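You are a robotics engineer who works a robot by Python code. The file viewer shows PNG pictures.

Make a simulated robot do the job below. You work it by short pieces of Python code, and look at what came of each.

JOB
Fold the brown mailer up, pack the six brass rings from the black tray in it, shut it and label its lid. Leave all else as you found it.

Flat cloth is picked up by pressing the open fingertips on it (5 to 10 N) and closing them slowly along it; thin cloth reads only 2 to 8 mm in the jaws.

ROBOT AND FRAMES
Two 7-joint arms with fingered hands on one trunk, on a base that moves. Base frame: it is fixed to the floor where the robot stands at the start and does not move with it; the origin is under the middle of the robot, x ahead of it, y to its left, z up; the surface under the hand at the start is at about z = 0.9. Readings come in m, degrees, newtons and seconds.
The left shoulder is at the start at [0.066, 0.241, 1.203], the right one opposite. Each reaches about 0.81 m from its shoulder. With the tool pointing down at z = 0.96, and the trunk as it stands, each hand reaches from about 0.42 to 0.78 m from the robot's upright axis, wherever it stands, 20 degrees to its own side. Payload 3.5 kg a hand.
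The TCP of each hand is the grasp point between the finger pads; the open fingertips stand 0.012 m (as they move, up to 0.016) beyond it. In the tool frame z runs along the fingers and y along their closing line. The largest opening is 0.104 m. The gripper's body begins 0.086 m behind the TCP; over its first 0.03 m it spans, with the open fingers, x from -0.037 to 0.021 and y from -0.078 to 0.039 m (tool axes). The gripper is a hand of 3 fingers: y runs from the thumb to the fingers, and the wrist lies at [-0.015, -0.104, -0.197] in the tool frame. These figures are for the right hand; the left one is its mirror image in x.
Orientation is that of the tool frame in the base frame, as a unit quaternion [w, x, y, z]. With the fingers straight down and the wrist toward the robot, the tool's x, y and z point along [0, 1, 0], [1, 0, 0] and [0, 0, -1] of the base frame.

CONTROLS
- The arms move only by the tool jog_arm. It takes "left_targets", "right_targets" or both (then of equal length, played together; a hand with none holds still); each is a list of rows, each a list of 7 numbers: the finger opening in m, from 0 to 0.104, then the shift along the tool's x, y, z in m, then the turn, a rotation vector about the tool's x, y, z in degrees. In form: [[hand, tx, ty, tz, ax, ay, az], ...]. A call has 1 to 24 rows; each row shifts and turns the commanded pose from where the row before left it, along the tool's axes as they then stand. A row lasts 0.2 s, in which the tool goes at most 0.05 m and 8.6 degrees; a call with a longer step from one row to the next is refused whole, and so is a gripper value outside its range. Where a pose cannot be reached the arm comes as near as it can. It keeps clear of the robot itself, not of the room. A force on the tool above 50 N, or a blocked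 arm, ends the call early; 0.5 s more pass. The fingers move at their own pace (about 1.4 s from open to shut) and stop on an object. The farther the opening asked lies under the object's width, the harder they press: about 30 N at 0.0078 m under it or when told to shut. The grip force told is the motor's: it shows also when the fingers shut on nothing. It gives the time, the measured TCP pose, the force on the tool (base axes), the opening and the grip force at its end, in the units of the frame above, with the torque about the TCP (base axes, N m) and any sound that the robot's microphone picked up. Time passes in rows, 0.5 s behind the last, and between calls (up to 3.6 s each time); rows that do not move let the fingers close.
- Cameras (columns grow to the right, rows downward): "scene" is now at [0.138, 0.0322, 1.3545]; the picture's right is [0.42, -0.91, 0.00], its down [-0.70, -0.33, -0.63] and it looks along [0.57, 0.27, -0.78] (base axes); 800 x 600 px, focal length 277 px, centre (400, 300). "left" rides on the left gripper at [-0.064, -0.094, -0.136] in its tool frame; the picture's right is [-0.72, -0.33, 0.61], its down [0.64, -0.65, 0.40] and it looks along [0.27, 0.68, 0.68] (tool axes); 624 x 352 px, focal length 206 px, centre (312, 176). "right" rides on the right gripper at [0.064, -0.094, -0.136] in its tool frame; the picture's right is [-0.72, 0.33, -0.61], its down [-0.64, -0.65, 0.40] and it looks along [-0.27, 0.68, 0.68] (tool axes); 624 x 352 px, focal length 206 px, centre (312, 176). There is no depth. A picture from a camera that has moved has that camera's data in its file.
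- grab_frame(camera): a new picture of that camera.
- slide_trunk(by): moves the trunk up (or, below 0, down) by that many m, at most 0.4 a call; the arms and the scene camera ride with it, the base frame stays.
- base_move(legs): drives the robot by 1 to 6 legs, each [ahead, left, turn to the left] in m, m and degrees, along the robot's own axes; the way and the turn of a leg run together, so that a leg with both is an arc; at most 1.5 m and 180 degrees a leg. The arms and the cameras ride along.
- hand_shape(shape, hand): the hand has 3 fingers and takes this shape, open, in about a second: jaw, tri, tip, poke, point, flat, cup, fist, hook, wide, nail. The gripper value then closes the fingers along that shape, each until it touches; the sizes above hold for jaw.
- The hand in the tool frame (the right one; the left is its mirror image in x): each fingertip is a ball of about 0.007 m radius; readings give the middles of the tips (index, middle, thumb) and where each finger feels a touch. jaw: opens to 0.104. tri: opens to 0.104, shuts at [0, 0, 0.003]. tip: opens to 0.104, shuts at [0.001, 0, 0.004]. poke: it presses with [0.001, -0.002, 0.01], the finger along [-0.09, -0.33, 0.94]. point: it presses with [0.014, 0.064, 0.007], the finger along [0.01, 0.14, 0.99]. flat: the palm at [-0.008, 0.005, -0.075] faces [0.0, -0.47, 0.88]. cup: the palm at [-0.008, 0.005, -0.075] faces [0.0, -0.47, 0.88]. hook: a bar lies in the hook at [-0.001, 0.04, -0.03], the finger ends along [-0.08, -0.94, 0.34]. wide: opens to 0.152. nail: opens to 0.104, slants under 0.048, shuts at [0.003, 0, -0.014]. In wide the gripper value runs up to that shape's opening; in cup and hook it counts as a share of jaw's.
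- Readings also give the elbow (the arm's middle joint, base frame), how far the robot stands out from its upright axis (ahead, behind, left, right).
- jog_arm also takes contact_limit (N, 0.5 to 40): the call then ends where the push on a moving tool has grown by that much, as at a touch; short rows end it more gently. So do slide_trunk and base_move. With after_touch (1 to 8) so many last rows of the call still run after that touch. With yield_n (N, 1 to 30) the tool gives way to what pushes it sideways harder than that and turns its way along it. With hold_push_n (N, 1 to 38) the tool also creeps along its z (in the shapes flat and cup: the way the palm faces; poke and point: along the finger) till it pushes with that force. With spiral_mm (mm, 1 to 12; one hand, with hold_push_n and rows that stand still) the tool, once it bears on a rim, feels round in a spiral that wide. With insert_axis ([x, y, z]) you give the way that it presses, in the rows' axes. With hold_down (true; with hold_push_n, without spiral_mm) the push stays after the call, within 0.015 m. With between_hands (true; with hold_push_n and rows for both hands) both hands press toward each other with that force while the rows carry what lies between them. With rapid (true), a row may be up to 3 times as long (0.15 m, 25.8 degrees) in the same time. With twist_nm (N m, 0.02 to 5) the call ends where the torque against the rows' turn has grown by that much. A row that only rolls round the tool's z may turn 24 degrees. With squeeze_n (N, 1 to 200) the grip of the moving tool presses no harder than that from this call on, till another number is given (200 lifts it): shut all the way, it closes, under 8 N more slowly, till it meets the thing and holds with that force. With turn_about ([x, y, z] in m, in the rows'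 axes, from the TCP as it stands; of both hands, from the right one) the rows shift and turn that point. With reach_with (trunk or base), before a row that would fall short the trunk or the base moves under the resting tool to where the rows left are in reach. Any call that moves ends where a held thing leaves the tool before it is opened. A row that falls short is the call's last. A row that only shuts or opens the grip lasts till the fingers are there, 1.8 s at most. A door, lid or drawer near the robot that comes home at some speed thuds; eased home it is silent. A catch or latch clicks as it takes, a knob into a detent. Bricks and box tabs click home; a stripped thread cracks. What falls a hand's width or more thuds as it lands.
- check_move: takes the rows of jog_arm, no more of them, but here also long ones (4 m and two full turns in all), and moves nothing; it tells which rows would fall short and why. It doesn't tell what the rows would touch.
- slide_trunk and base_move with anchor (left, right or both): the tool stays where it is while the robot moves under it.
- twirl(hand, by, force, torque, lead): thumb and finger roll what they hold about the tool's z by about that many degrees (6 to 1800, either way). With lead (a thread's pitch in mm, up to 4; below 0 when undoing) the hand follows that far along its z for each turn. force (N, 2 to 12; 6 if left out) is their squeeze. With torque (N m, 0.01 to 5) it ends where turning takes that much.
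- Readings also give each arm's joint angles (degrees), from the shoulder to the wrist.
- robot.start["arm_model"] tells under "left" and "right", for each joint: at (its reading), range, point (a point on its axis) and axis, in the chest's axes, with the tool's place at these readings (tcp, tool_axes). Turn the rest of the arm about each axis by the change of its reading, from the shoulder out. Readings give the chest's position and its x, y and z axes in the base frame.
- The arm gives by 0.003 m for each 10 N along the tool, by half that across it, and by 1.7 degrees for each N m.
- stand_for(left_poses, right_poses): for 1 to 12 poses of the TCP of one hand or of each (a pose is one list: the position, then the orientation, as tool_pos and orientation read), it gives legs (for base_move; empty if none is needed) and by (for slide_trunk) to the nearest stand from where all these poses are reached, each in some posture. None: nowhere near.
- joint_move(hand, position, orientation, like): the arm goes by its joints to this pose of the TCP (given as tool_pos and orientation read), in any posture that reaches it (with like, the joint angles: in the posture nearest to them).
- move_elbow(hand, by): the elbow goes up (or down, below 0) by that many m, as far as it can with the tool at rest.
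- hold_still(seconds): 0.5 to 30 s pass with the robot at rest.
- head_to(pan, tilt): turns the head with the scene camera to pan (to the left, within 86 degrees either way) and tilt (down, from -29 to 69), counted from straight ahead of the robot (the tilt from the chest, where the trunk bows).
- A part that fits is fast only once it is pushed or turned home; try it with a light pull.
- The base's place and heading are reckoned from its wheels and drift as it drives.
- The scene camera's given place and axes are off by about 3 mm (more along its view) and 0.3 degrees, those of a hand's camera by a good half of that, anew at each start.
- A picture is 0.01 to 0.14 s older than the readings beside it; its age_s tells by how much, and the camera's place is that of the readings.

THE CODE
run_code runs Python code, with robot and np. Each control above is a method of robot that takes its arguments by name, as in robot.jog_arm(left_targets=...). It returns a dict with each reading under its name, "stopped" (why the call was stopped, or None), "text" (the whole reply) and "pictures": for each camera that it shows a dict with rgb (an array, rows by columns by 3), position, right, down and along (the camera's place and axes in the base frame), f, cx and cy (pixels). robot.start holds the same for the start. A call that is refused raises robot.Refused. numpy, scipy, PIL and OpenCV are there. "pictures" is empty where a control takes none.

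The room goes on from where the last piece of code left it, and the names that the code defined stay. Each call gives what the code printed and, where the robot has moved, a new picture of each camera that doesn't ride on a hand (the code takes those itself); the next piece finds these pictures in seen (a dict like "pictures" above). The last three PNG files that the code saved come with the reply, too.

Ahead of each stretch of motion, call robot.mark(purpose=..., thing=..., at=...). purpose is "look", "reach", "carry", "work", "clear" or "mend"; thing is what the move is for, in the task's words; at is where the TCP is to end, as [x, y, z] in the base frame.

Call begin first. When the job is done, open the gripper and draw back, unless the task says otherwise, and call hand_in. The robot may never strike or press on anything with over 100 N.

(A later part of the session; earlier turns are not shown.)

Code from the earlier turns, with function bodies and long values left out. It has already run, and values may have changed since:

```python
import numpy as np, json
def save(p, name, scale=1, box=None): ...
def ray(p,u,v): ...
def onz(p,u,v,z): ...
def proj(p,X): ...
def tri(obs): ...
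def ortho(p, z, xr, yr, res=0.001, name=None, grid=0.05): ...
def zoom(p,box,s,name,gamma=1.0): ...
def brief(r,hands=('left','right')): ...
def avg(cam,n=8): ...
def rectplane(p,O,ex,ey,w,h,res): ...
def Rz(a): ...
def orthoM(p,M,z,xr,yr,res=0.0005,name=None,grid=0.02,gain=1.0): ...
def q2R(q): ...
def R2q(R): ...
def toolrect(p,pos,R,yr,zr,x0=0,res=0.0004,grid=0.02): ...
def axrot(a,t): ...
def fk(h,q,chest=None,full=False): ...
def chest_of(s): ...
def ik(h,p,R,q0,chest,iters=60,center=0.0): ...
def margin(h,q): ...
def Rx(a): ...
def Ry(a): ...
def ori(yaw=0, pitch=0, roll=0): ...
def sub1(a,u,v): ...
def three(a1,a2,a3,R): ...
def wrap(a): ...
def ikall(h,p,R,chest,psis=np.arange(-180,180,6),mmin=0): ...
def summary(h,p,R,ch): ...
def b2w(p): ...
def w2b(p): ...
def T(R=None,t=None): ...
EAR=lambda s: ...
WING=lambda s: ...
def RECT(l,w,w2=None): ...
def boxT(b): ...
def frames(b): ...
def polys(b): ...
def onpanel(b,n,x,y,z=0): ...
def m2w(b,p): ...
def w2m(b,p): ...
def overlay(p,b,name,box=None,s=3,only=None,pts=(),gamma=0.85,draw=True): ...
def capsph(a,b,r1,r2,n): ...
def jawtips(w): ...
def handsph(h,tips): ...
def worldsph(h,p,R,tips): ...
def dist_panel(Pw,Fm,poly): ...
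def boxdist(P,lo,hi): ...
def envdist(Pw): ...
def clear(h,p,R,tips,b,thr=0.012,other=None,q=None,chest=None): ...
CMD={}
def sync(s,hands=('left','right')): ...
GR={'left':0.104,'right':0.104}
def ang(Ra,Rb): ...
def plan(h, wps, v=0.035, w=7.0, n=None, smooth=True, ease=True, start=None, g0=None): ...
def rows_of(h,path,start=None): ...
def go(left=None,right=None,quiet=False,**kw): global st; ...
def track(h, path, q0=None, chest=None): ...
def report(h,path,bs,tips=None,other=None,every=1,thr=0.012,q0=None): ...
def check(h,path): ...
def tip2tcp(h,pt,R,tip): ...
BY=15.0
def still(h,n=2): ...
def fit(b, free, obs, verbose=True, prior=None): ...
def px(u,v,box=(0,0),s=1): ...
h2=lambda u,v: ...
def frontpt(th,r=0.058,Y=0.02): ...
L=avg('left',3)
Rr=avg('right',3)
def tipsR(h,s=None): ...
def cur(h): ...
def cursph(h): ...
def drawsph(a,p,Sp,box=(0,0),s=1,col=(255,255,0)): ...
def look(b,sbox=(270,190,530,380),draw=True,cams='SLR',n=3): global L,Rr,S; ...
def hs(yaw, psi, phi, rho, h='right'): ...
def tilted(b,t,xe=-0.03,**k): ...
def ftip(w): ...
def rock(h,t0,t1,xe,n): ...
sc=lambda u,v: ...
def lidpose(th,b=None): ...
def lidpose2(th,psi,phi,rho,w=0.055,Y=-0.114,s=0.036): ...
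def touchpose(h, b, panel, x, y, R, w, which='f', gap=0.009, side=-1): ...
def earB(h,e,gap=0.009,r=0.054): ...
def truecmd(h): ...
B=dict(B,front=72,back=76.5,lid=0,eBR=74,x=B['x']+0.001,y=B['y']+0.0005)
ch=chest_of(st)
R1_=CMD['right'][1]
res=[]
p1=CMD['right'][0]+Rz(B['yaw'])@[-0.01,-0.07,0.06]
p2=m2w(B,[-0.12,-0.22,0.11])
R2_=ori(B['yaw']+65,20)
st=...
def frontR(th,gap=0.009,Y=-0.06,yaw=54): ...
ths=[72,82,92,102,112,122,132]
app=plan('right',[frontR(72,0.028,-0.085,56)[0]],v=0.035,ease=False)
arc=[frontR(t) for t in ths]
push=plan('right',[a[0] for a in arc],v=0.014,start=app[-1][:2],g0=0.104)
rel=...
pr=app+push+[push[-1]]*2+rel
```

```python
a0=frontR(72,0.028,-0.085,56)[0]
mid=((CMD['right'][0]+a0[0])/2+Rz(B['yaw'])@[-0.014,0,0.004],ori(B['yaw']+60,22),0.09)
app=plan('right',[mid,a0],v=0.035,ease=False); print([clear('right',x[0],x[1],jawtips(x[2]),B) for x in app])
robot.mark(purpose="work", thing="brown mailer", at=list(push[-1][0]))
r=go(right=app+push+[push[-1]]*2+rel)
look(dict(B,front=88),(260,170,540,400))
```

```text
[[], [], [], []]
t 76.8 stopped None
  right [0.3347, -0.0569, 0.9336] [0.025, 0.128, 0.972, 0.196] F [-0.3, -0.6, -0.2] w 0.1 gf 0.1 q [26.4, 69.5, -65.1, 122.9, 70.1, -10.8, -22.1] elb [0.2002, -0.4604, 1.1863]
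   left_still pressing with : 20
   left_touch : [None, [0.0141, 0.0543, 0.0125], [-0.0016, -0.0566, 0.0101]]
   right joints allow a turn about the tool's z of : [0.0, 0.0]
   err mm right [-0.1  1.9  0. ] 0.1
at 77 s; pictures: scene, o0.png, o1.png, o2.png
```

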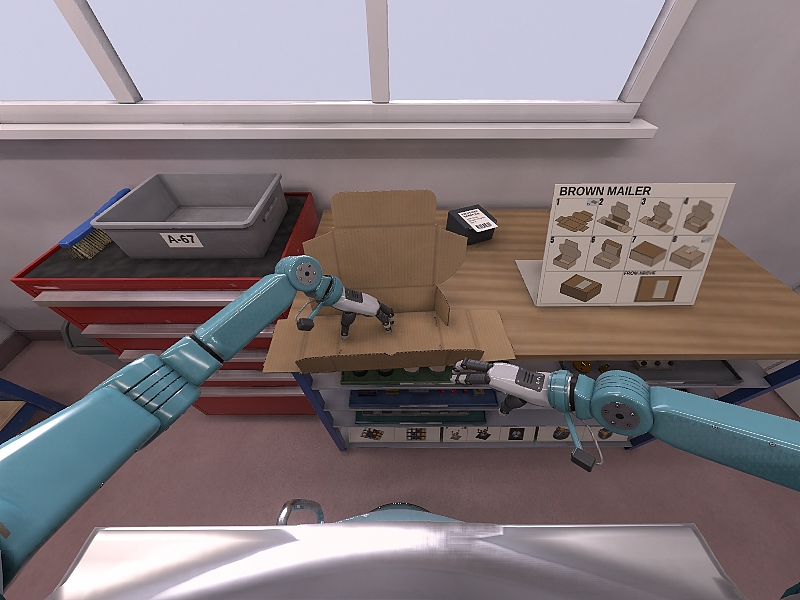

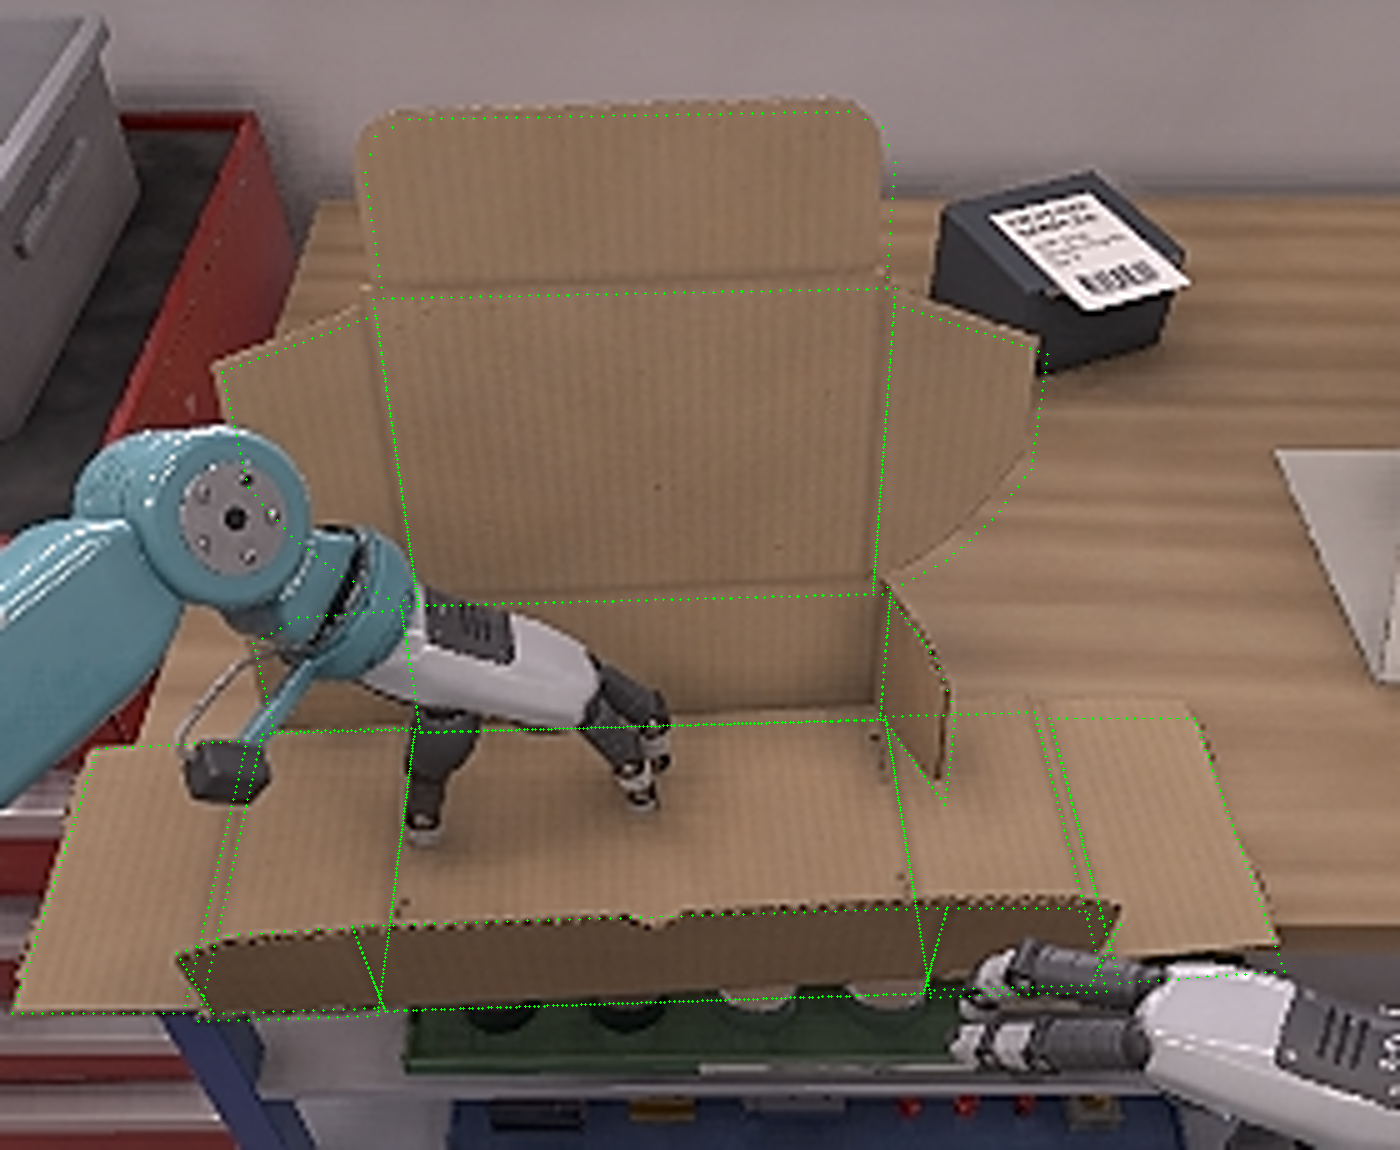

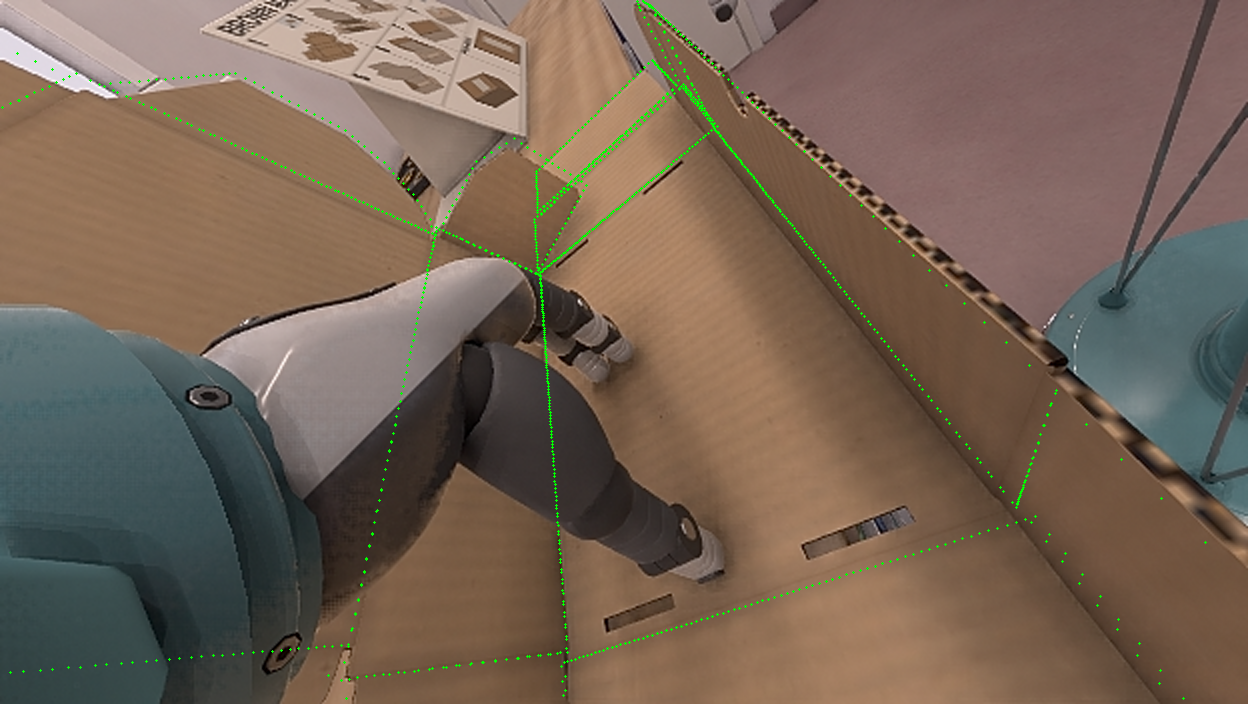

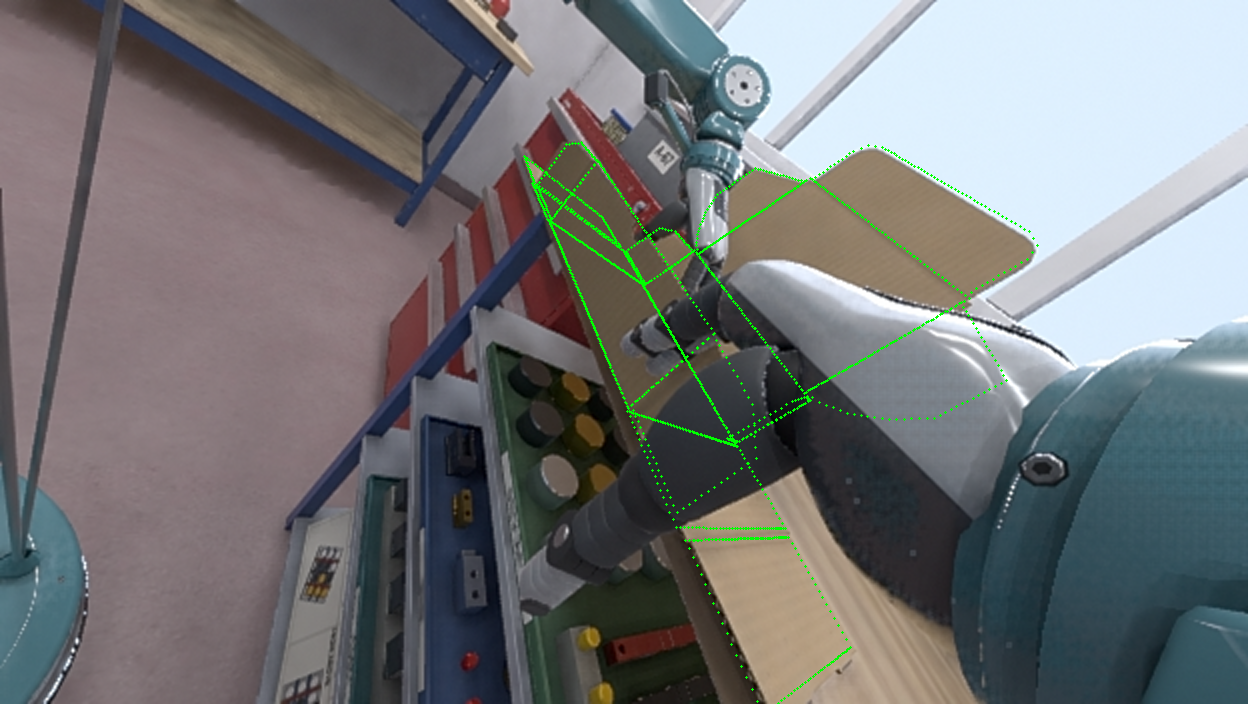

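```python
obs=[(L,'base',(-0.057,0.115),h2(911,514)),(L,'base',(-0.025,0.115),h2(805,551)),(L,'base',(0.025,0.115),h2(672,602)),(L,'base',(0.057,0.115),h2(605,625)),(L,'base',(-0.057,-0.115),h2(682,162)),(L,'base',(-0.025,-0.115),h2(644,193)),(L,'base',(0.025,-0.115),h2(587,241)),(L,'base',(0.057,-0.115),h2(557,266)),(Rr,'iR',(0.075,0.073),h2(852,648))]
Bn=fit(dict(B,z=0.9028),['x','y','yaw'],obs); print(w2m(B,[Bn['x'],Bn['y'],0.9]),Bn['yaw']-B['yaw'])
B=dict(B,x=Bn['x'],y=Bn['y'],yaw=Bn['yaw'],front=87); print(w2b([B['x'],B['y'],0.9]))
def earF(h,e,gap=0.009,r=0.054):
    nm='eFR' if h=='right' else 'eFL'; s=1 if h=='right' else -1
    b=dict(B,**{nm:e}); R=ori(B['yaw']+s*np.interp(e,[0,60,122],[52,62,72]),np.interp(e,[0,122],[16,14]))
    return touchpose(h,b,nm,r,-s*0.042,R,0.104,gap=gap),b
es=[0,15,30,45,60,75,90,105,122]
arc=[earF('right',0,0.022)]+[earF('right',e) for e in es[1:]]
report('right',[a[0] for a in arc],[a[1] for a in arc],other=cursph('left'))
pr=plan('right',[a[0] for a in arc],v=0.018); check('right',pr); print(len(pr))
for x in pr[:4]: print(clear('right',x[0],x[1],jawtips(x[2]),B))
```

```text
{'x': 0.4338, 'y': 0.154, 'yaw': 18.0} res [[0.5, -0.4], [-0.1, 0.8], [-0.1, -0.3], [-0.9, 0.8], [-0.2, -2.3], [-0.9, -1.2], [-0.1, -2.0], [-1.0, -1.1], [1.8, -1.4]]
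[ 0.0023721  -0.00152349  0.        ] 0.9699986748362299
[ 0.04307946 -0.26726492  0.9       ]
0 ([30, 73, -65, 122, 65, -16, -12], 22) []
1 ([37, 70, -68, 115, 85, -20, -31], 28) ['fing-eFR:1']
2 ([39, 67, -66, 111, 93, -24, -40], 33) ['fing-eFR:1']
3 ([42, 63, -66, 106, 97, -28, -45], 37) ['fing-eFR:1']
4 ([44, 59, -65, 103, 99, -32, -48], 41) ['fing-eFR:1']
5 ([44, 56, -64, 100, 99, -36, -50], 44) ['fing-eFR:1', 'thumb-iR:9']
6 ([45, 53, -62, 97, 99, -40, -51], 46) ['fing-eFR:1', 'thumb-iR:8']
7 ([45, 50, -60, 95, 98, -43, -52], 48) ['fing-eFR:1', 'thumb-iR:8']
8 ([47, 48, -63, 94, 99, -44, -53], 49) ['fing-eFR:1', 'thumb-lR:10', 'thumb-iR:9']
check right every row is in reach
right fingertips at the last pose, as now bent (base frame): [[0.432, 0.046, 0.947], [0.449, 0.048, 0.947], [0.438, -0.067, 0.921]]
12
[]
[]
[]
['fing-eFR:4']
at 77 s; pictures: scene
```

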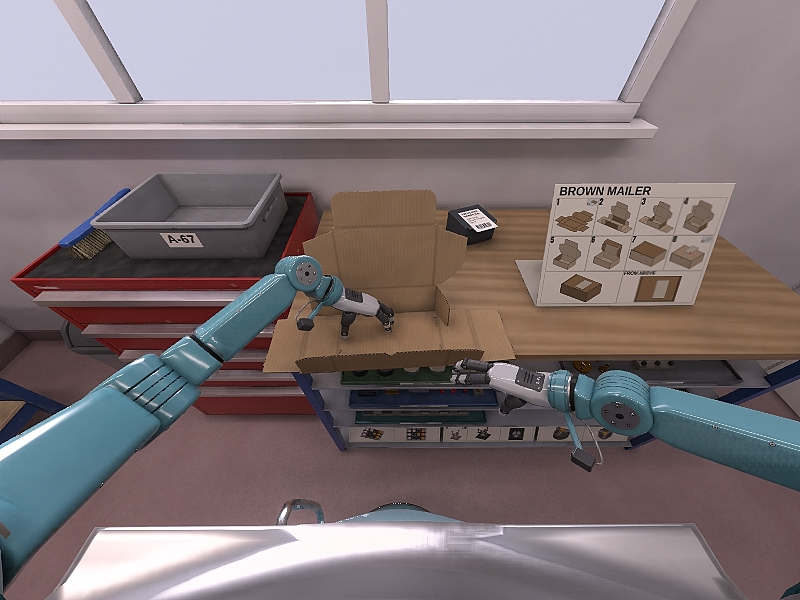

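```python
def earF(h,e,gap=0.009,r=0.054):
    nm='eFR' if h=='right' else 'eFL'; s=1 if h=='right' else -1
    b=dict(B,**{nm:e}); R=ori(B['yaw']+s*np.interp(e,[0,60,130],[52,64,82]),np.interp(e,[0,45],[16,10]))
    return touchpose(h,b,nm,r,-s*0.042,R,0.104,gap=gap),b
es=[0,15,30,45,60,75,90,105,118,130]
arc=[earF('right',0,0.022)]+[earF('right',e) for e in es[1:]]
report('right',[a[0] for a in arc[-3:]],[a[1] for a in arc[-3:]],other=cursph('left'))
pr=plan('right',[a[0] for a in arc],v=0.018)
Ro=ori(B['yaw']+62,22)
rel=plan('right',[earF('right',95)[0],(tip2tcp('right',m2w(B,[-0.06,-0.19,0.06]),Ro,ftip(0.104)),ori(B['yaw']+68,14),0.104),(tip2tcp('right',m2w(B,[-0.10,-0.26,0.055]),Ro,ftip(0.104)),Ro,0.104)],v=0.03,start=pr[-1][:2],g0=0.104)
print([clear('right',x[0],x[1],jawtips(x[2]),dict(B,eFR=86)) for x in rel],len(pr)+len(rel))
robot.mark(purpose="work", thing="brown mailer", at=list(pr[-1][0]))
r=go(right=pr+[pr[-1]]+rel)
B['eFR']=86; look(B,(260,170,540,400))
```

```text
0 ([48, 46, -60, 91, 97, -53, -55], 52) ['fing-eFR:1']
1 ([50, 44, -62, 89, 99, -54, -58], 55) ['fing-eFR:1']
2 ([52, 42, -63, 87, 101, -56, -61], 56) ['fing-eFR:1']
[['fing-eFR:-4'], ['fing-eFR:-3'], [], [], [], [], [], []] 20
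t 81.5 stopped None
  right [0.4064, -0.1779, 0.9368] [0.017, 0.087, 0.978, 0.191] F [-0.5, -0.3, 0.5] w 0.1005 gf 0.0 q [16.3, 75.2, -44.3, 100.7, 140.7, -36.4, -93.5] elb [0.1832, -0.4809, 1.2143]
   left_still pressing with : 20
   left_touch : [None, [0.0142, 0.0536, 0.0123], [-0.0011, -0.0578, 0.0097]]
   right joints allow a turn about the tool's z of : [50.0, -150.0]
   err mm right [-0.2  1.2  0.2] 0.2
at 81 s; pictures: scene, o0.png, o1.png, o2.png
```

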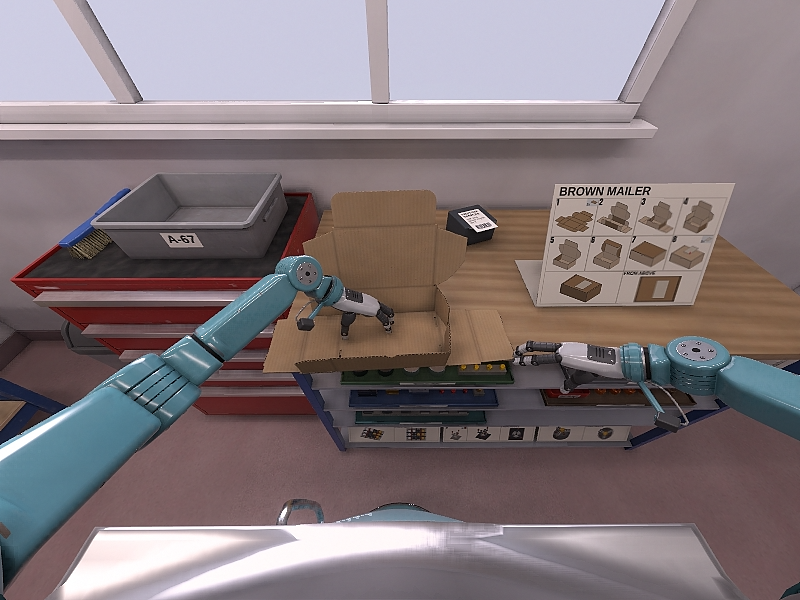

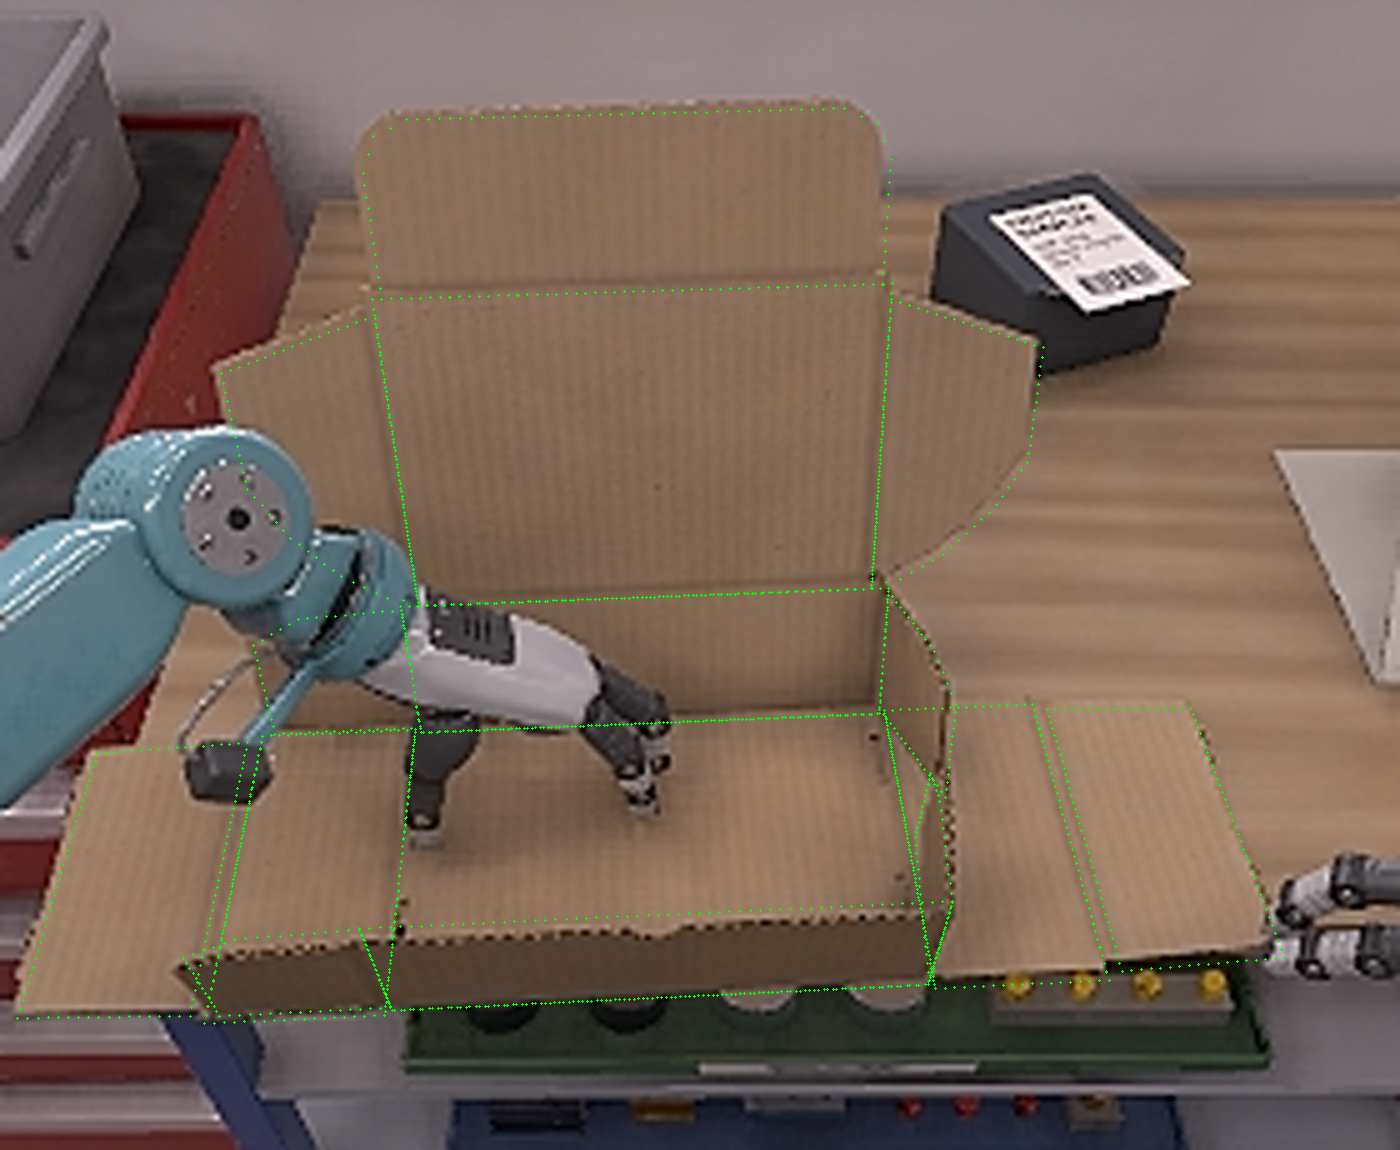

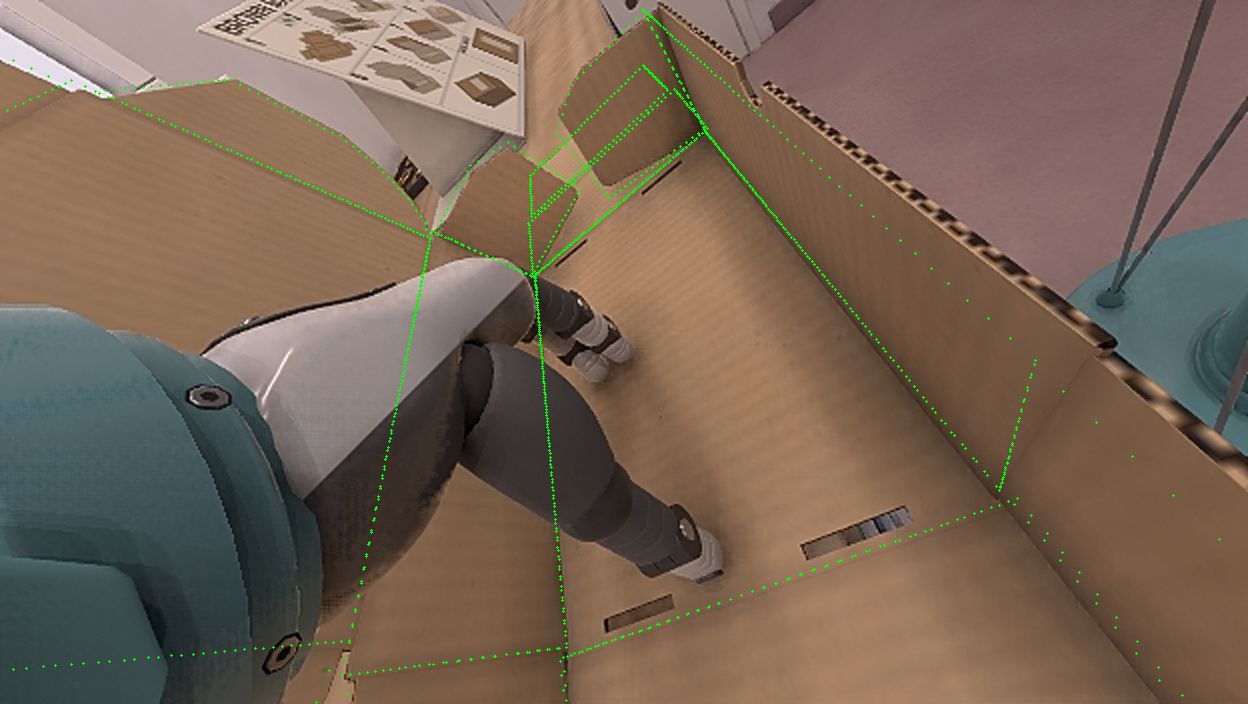

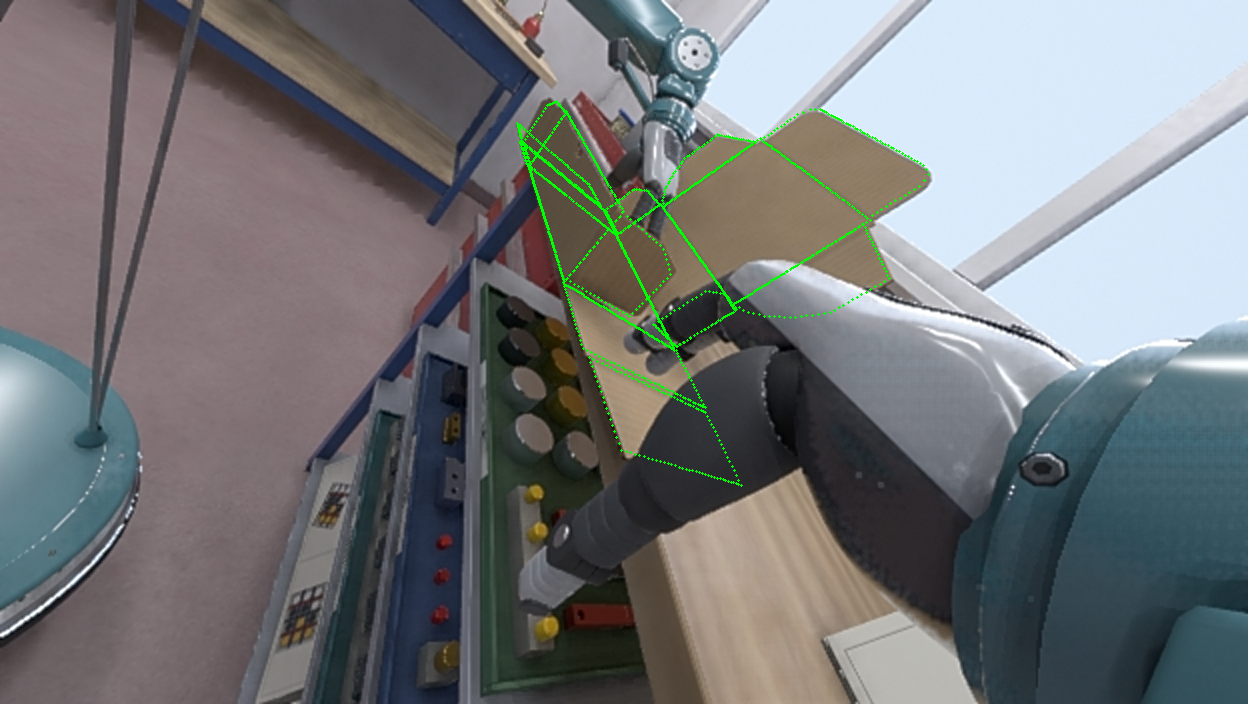

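```python
B=dict(B,front=82,eFR=87,back=76)
sync(st,['left']); p0,R0_=CMD['left']
tgt=(p0+Rz(BY)@[-0.008,0,0],Rz(-5.5)@R0_,0.09)
pl=still('left',2)+plan('left',[tgt],v=0.003,w=1.4,ease=False)
robot.mark(purpose="carry", thing="brown mailer", at=list(tgt[0]))
r=go(left=pl,hold_push_n=7,hold_down=True)
r=go(left=still('left',3),hold_push_n=20,hold_down=True)
c=p0+Rz(BY)@[-0.006,0,0]+Rz(-4.5)@(np.array([B['x'],B['y'],p0[2]])-p0); B=dict(B,x=c[0],y=c[1],yaw=B['yaw']-4.5)
look(B,(260,170,540,400))
```

```text
t 83.2 stopped None
  left [0.4233, 0.21, 0.914] [0.01, 0.982, 0.187, -0.016] F [2.6, 0.3, 5.0] w 0.0921 gf 0.0 q [48.3, 20.8, -48.5, 72.7, 74.6, -70.9, -52.5] elb [0.1347, 0.3873, 1.1104]
   left_still pressing with : 7
   left_touch : [None, [0.0157, 0.0542, 0.0107], [0.0007, -0.0519, 0.0114]]
   left joints allow a turn about the tool's z of : [50.0, -160.0]
   err mm left [0. 0. 0.] 0.0
t 84.4 stopped None
  left [0.4232, 0.2087, 0.913] [0.012, 0.982, 0.189, -0.01] F [1.7, 2.4, 19.6] w 0.0911 gf 0.1 q [48.0, 20.7, -48.4, 72.6, 74.4, -70.1, -52.9] elb [0.1324, 0.3897, 1.1102]
   left_mean force : [1.51, 1.57, 15.4]
   left_still pressing with : 20
   left_touch : [None, [0.0139, 0.053, 0.0106], [0.0, -0.0561, 0.0086]]
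   right_mean force : [0.05, -0.05, -0.09]
   left joints allow a turn about the tool's z of : [40.0, -190.0]
   err mm left [0. 0. 0.] 0.0
at 84 s; pictures: scene, o0.png, o1.png, o2.png
```

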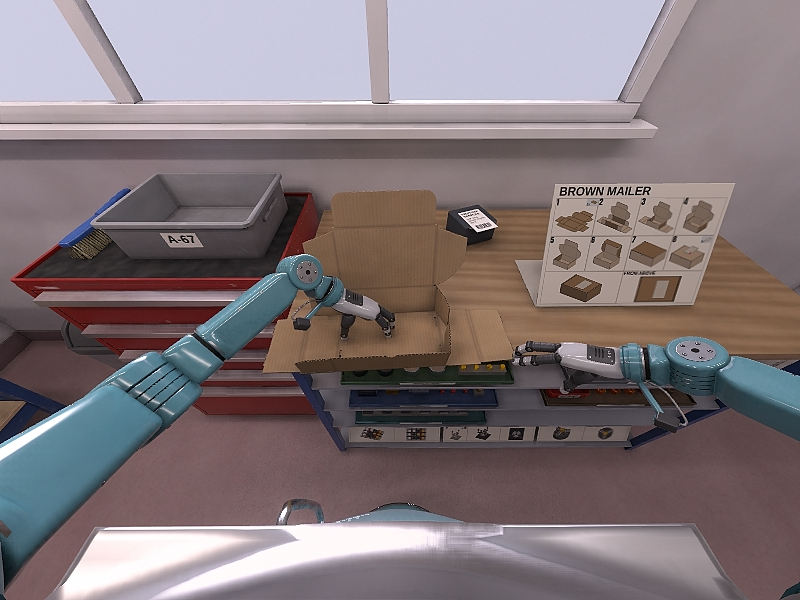

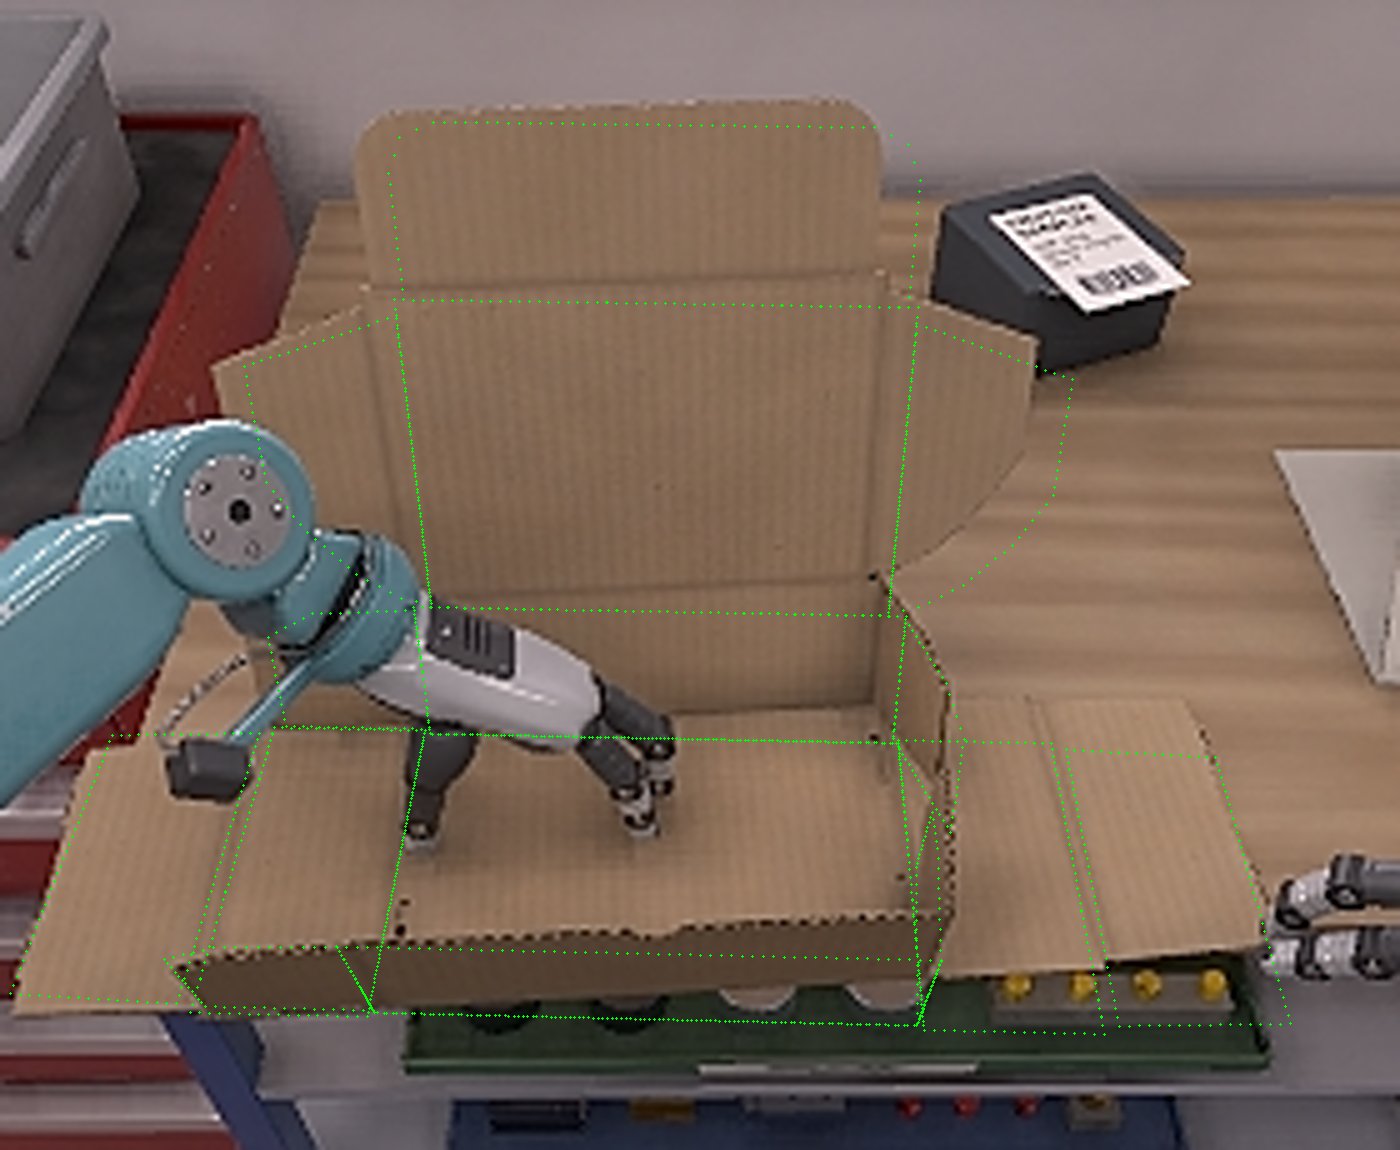

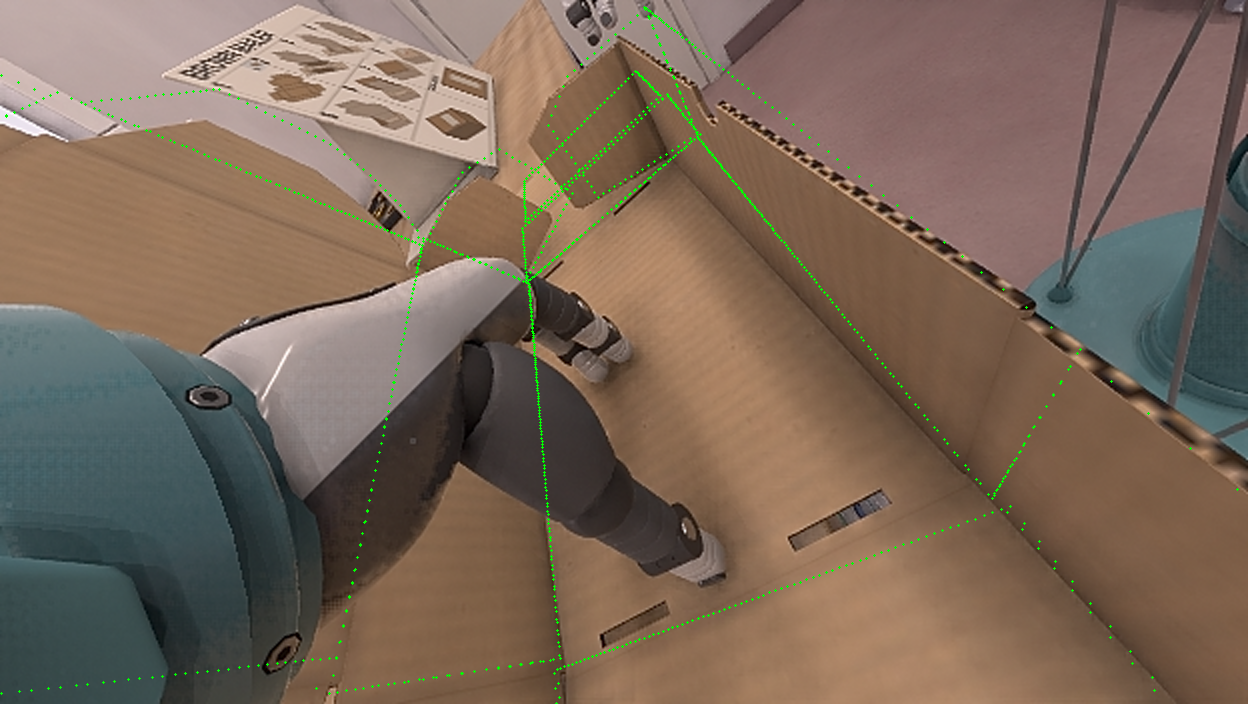

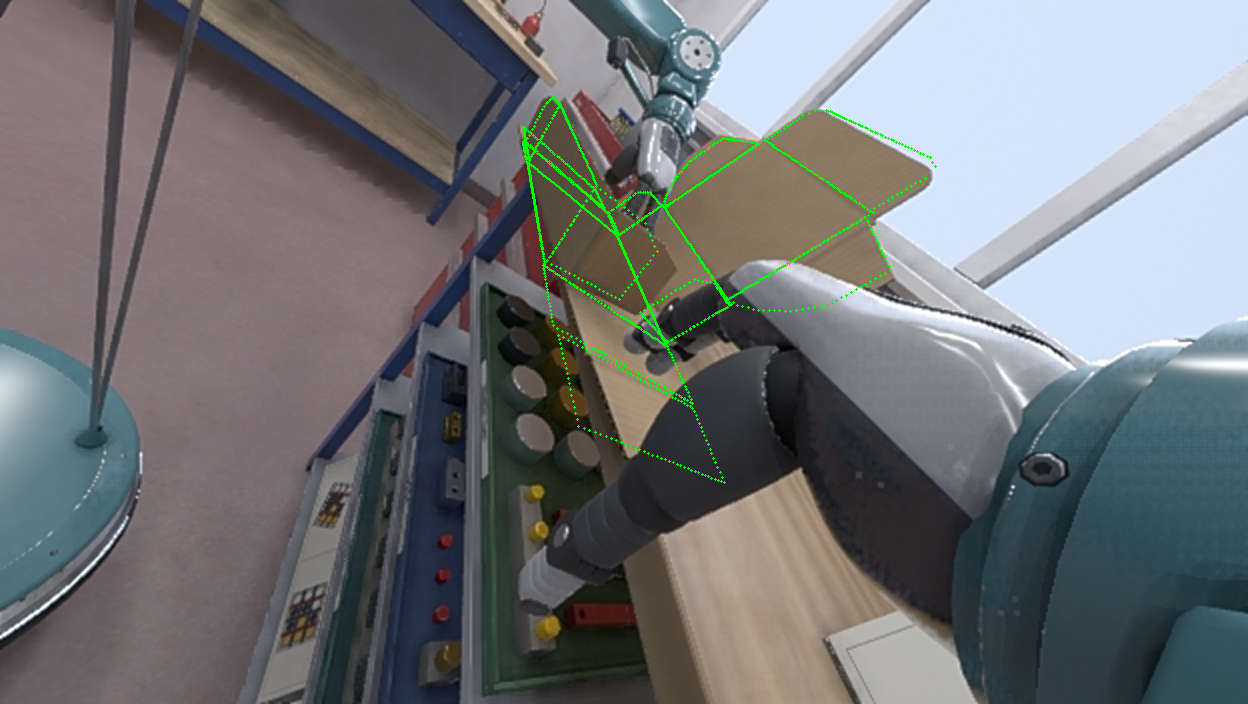

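```python
B=dict(B,x=Bn['x'],y=Bn['y'],yaw=Bn['yaw'])
e1=w2m(B,onz(Rr,310,285,0.9)); print('bench edge in box frame (right camera)',[np.round(w2m(B,onz(Rr,u/2,v/2,0.9)),4) for u,v in ((660,535),(713,700))], 'model',w2m(B,b2w([0,-0.46,0.9])))
def sidepose(h,th,r,X,yaw,pitch,gap=0.009,w=0.104,b=None):
    s=1 if h=='right' else -1; o='oR' if h=='right' else 'oL'
    b=dict(b or B,**{o:th}); R=ori(b['yaw']+s*yaw,pitch); t=jawtips(w)[1].copy(); t[0]*=s
    p,R,w=touchpose(h,b,o,r,s*X,R,w,gap=gap)
    d=w2m(b,p+R@t)[0]-X; p=p-Rz(b['yaw'])@[d,0,0]      # X is that of the middle finger
    return (p,R,w),dict(b,**{o:max(th,0)})
K=[(0,0.068,-0.067,42,58),(12,0.070,-0.066,43,56),(25,0.078,-0.060,45,52),(42,0.10,-0.054,52,44),(60,0.128,-0.044,66,32),(78,0.14,-0.028,81,20),(92,0.14,-0.012,90,12)]
pre=[sidepose('right',0,0.085,-0.115,48,48,gap=0.004),sidepose('right',0,0.070,-0.090,42,58,gap=0.022),sidepose('right',0,0.068,-0.067,42,58,gap=0.020)]
arc=[sidepose('right',*k) for k in K]
app=plan('right',[a[0] for a in pre],v=0.025,w=8)
qs=report('right',app,B,other=cursph('left')); check('right',app)
report('right',[a[0] for a in arc],[a[1] for a in arc],other=cursph('left'),q0=qs[-1]);
```

```text
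bench edge in box frame (right camera) [array([-0.0617, -0.3298,  0.    ]), array([-0.0634, -0.3985,  0.    ])] model [-0.05296864 -0.19025502  0.        ]
0 ([5, 73, -34, 101, 142, -36, -98], 22) []
1 ([-8, 65, -22, 101, 142, -36, -103], 22) []
2 ([-13, 57, -17, 98, 143, -37, -110], 21) []
3 ([-16, 47, -12, 94, 141, -41, -114], 22) []
4 ([-16, 38, -9, 89, 141, -46, -119], 23) []
5 ([-14, 30, -8, 82, 142, -51, -125], 22) []
6 ([-10, 22, -5, 73, 141, -57, -130], 23) []
7 ([-6, 19, -4, 68, 141, -59, -132], 23) ['fing-oR:10', 'fing-lR:11', 'fing-iR:11']
8 ([-4, 20, -5, 67, 141, -59, -132], 22) ['fing-bench:7', 'fing-oR:6', 'fing-lR:4', 'fing-iR:4']
check right every row is in reach
right fingertips at the last pose, as now bent (base frame): [[0.415, -0.044, 0.882], [0.43, -0.052, 0.881], [0.388, -0.103, 0.783]]
0 ([-6, 20, -5, 71, 140, -57, -129], 23) ['fing-bench:7', 'fing-oR:-3', 'fing-lR:-6', 'fing-iR:-6']
1 ([-8, 23, -5, 77, 139, -53, -124], 25) ['fing-bench:7', 'fing-oR:-1', 'fing-lR:-2', 'fing-iR:-2']
2 ([-8, 29, -7, 84, 136, -47, -116], 28) ['fing-oR:-1', 'fing-lR:-1', 'fing-iR:-0']
3 ([-5, 42, -11, 94, 130, -43, -99], 33) ['fing-lR:6', 'fing-iR:-1']
4 ([14, 54, -22, 97, 120, -52, -77], 44) ['fing-iR:1']
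5 ([40, 48, -36, 91, 108, -70, -66], 44) ['fing-iR:1']
6 ([54, 39, -44, 83, 102, -80, -64], 35) ['fing-iR:1']
at 84 s; pictures: scene
```

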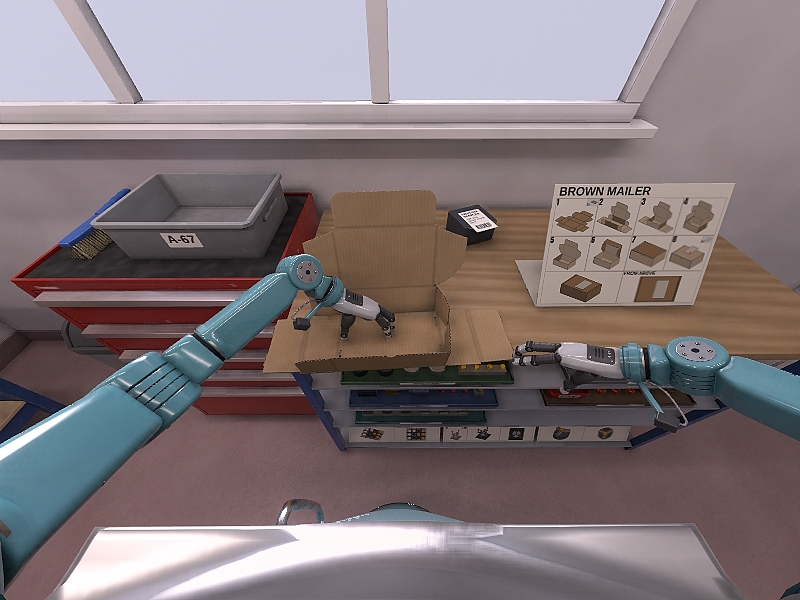

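```python
pre=[sidepose('right',0,0.085,-0.115,48,48,gap=0.004),sidepose('right',0,0.066,-0.090,42,58,gap=0.024),sidepose('right',0,0.063,-0.067,42,58,gap=0.020)]
app=plan('right',[a[0] for a in pre],v=0.025,w=8)
robot.mark(purpose="reach", thing="brown mailer", at=list(app[-1][0]))
r=go(right=app)
print(w2m(B,np.array(st['right_fingertips'])[1]@cur('right')[1].T+cur('right')[0]))
look(B,(380,290,600,440),cams='SR')
```

```text
t 86.9 stopped None
  right [0.402, -0.0734, 0.8318] [0.123, 0.229, 0.844, 0.469] F [-1.2, -0.7, -1.2] w 0.1004 gf 0.1 q [-4.5, 18.7, -5.1, 66.8, 140.6, -58.6, -131.6] elb [0.0828, -0.3059, 1.018]
   left_still pressing with : 20
   left_touch : [None, [0.0142, 0.0528, 0.0122], [-0.0007, -0.0582, 0.0092]]
   right_touch : [None, [-0.011, 0.0727, -0.0231], None]
   right joints allow a turn about the tool's z of : [120.0, -100.0]
   err mm right [-0.  -0.7 -1.8] 0.4
[-0.06682118 -0.19234178 -0.01998105]
at 87 s; pictures: scene, o0.png, o2.png
```

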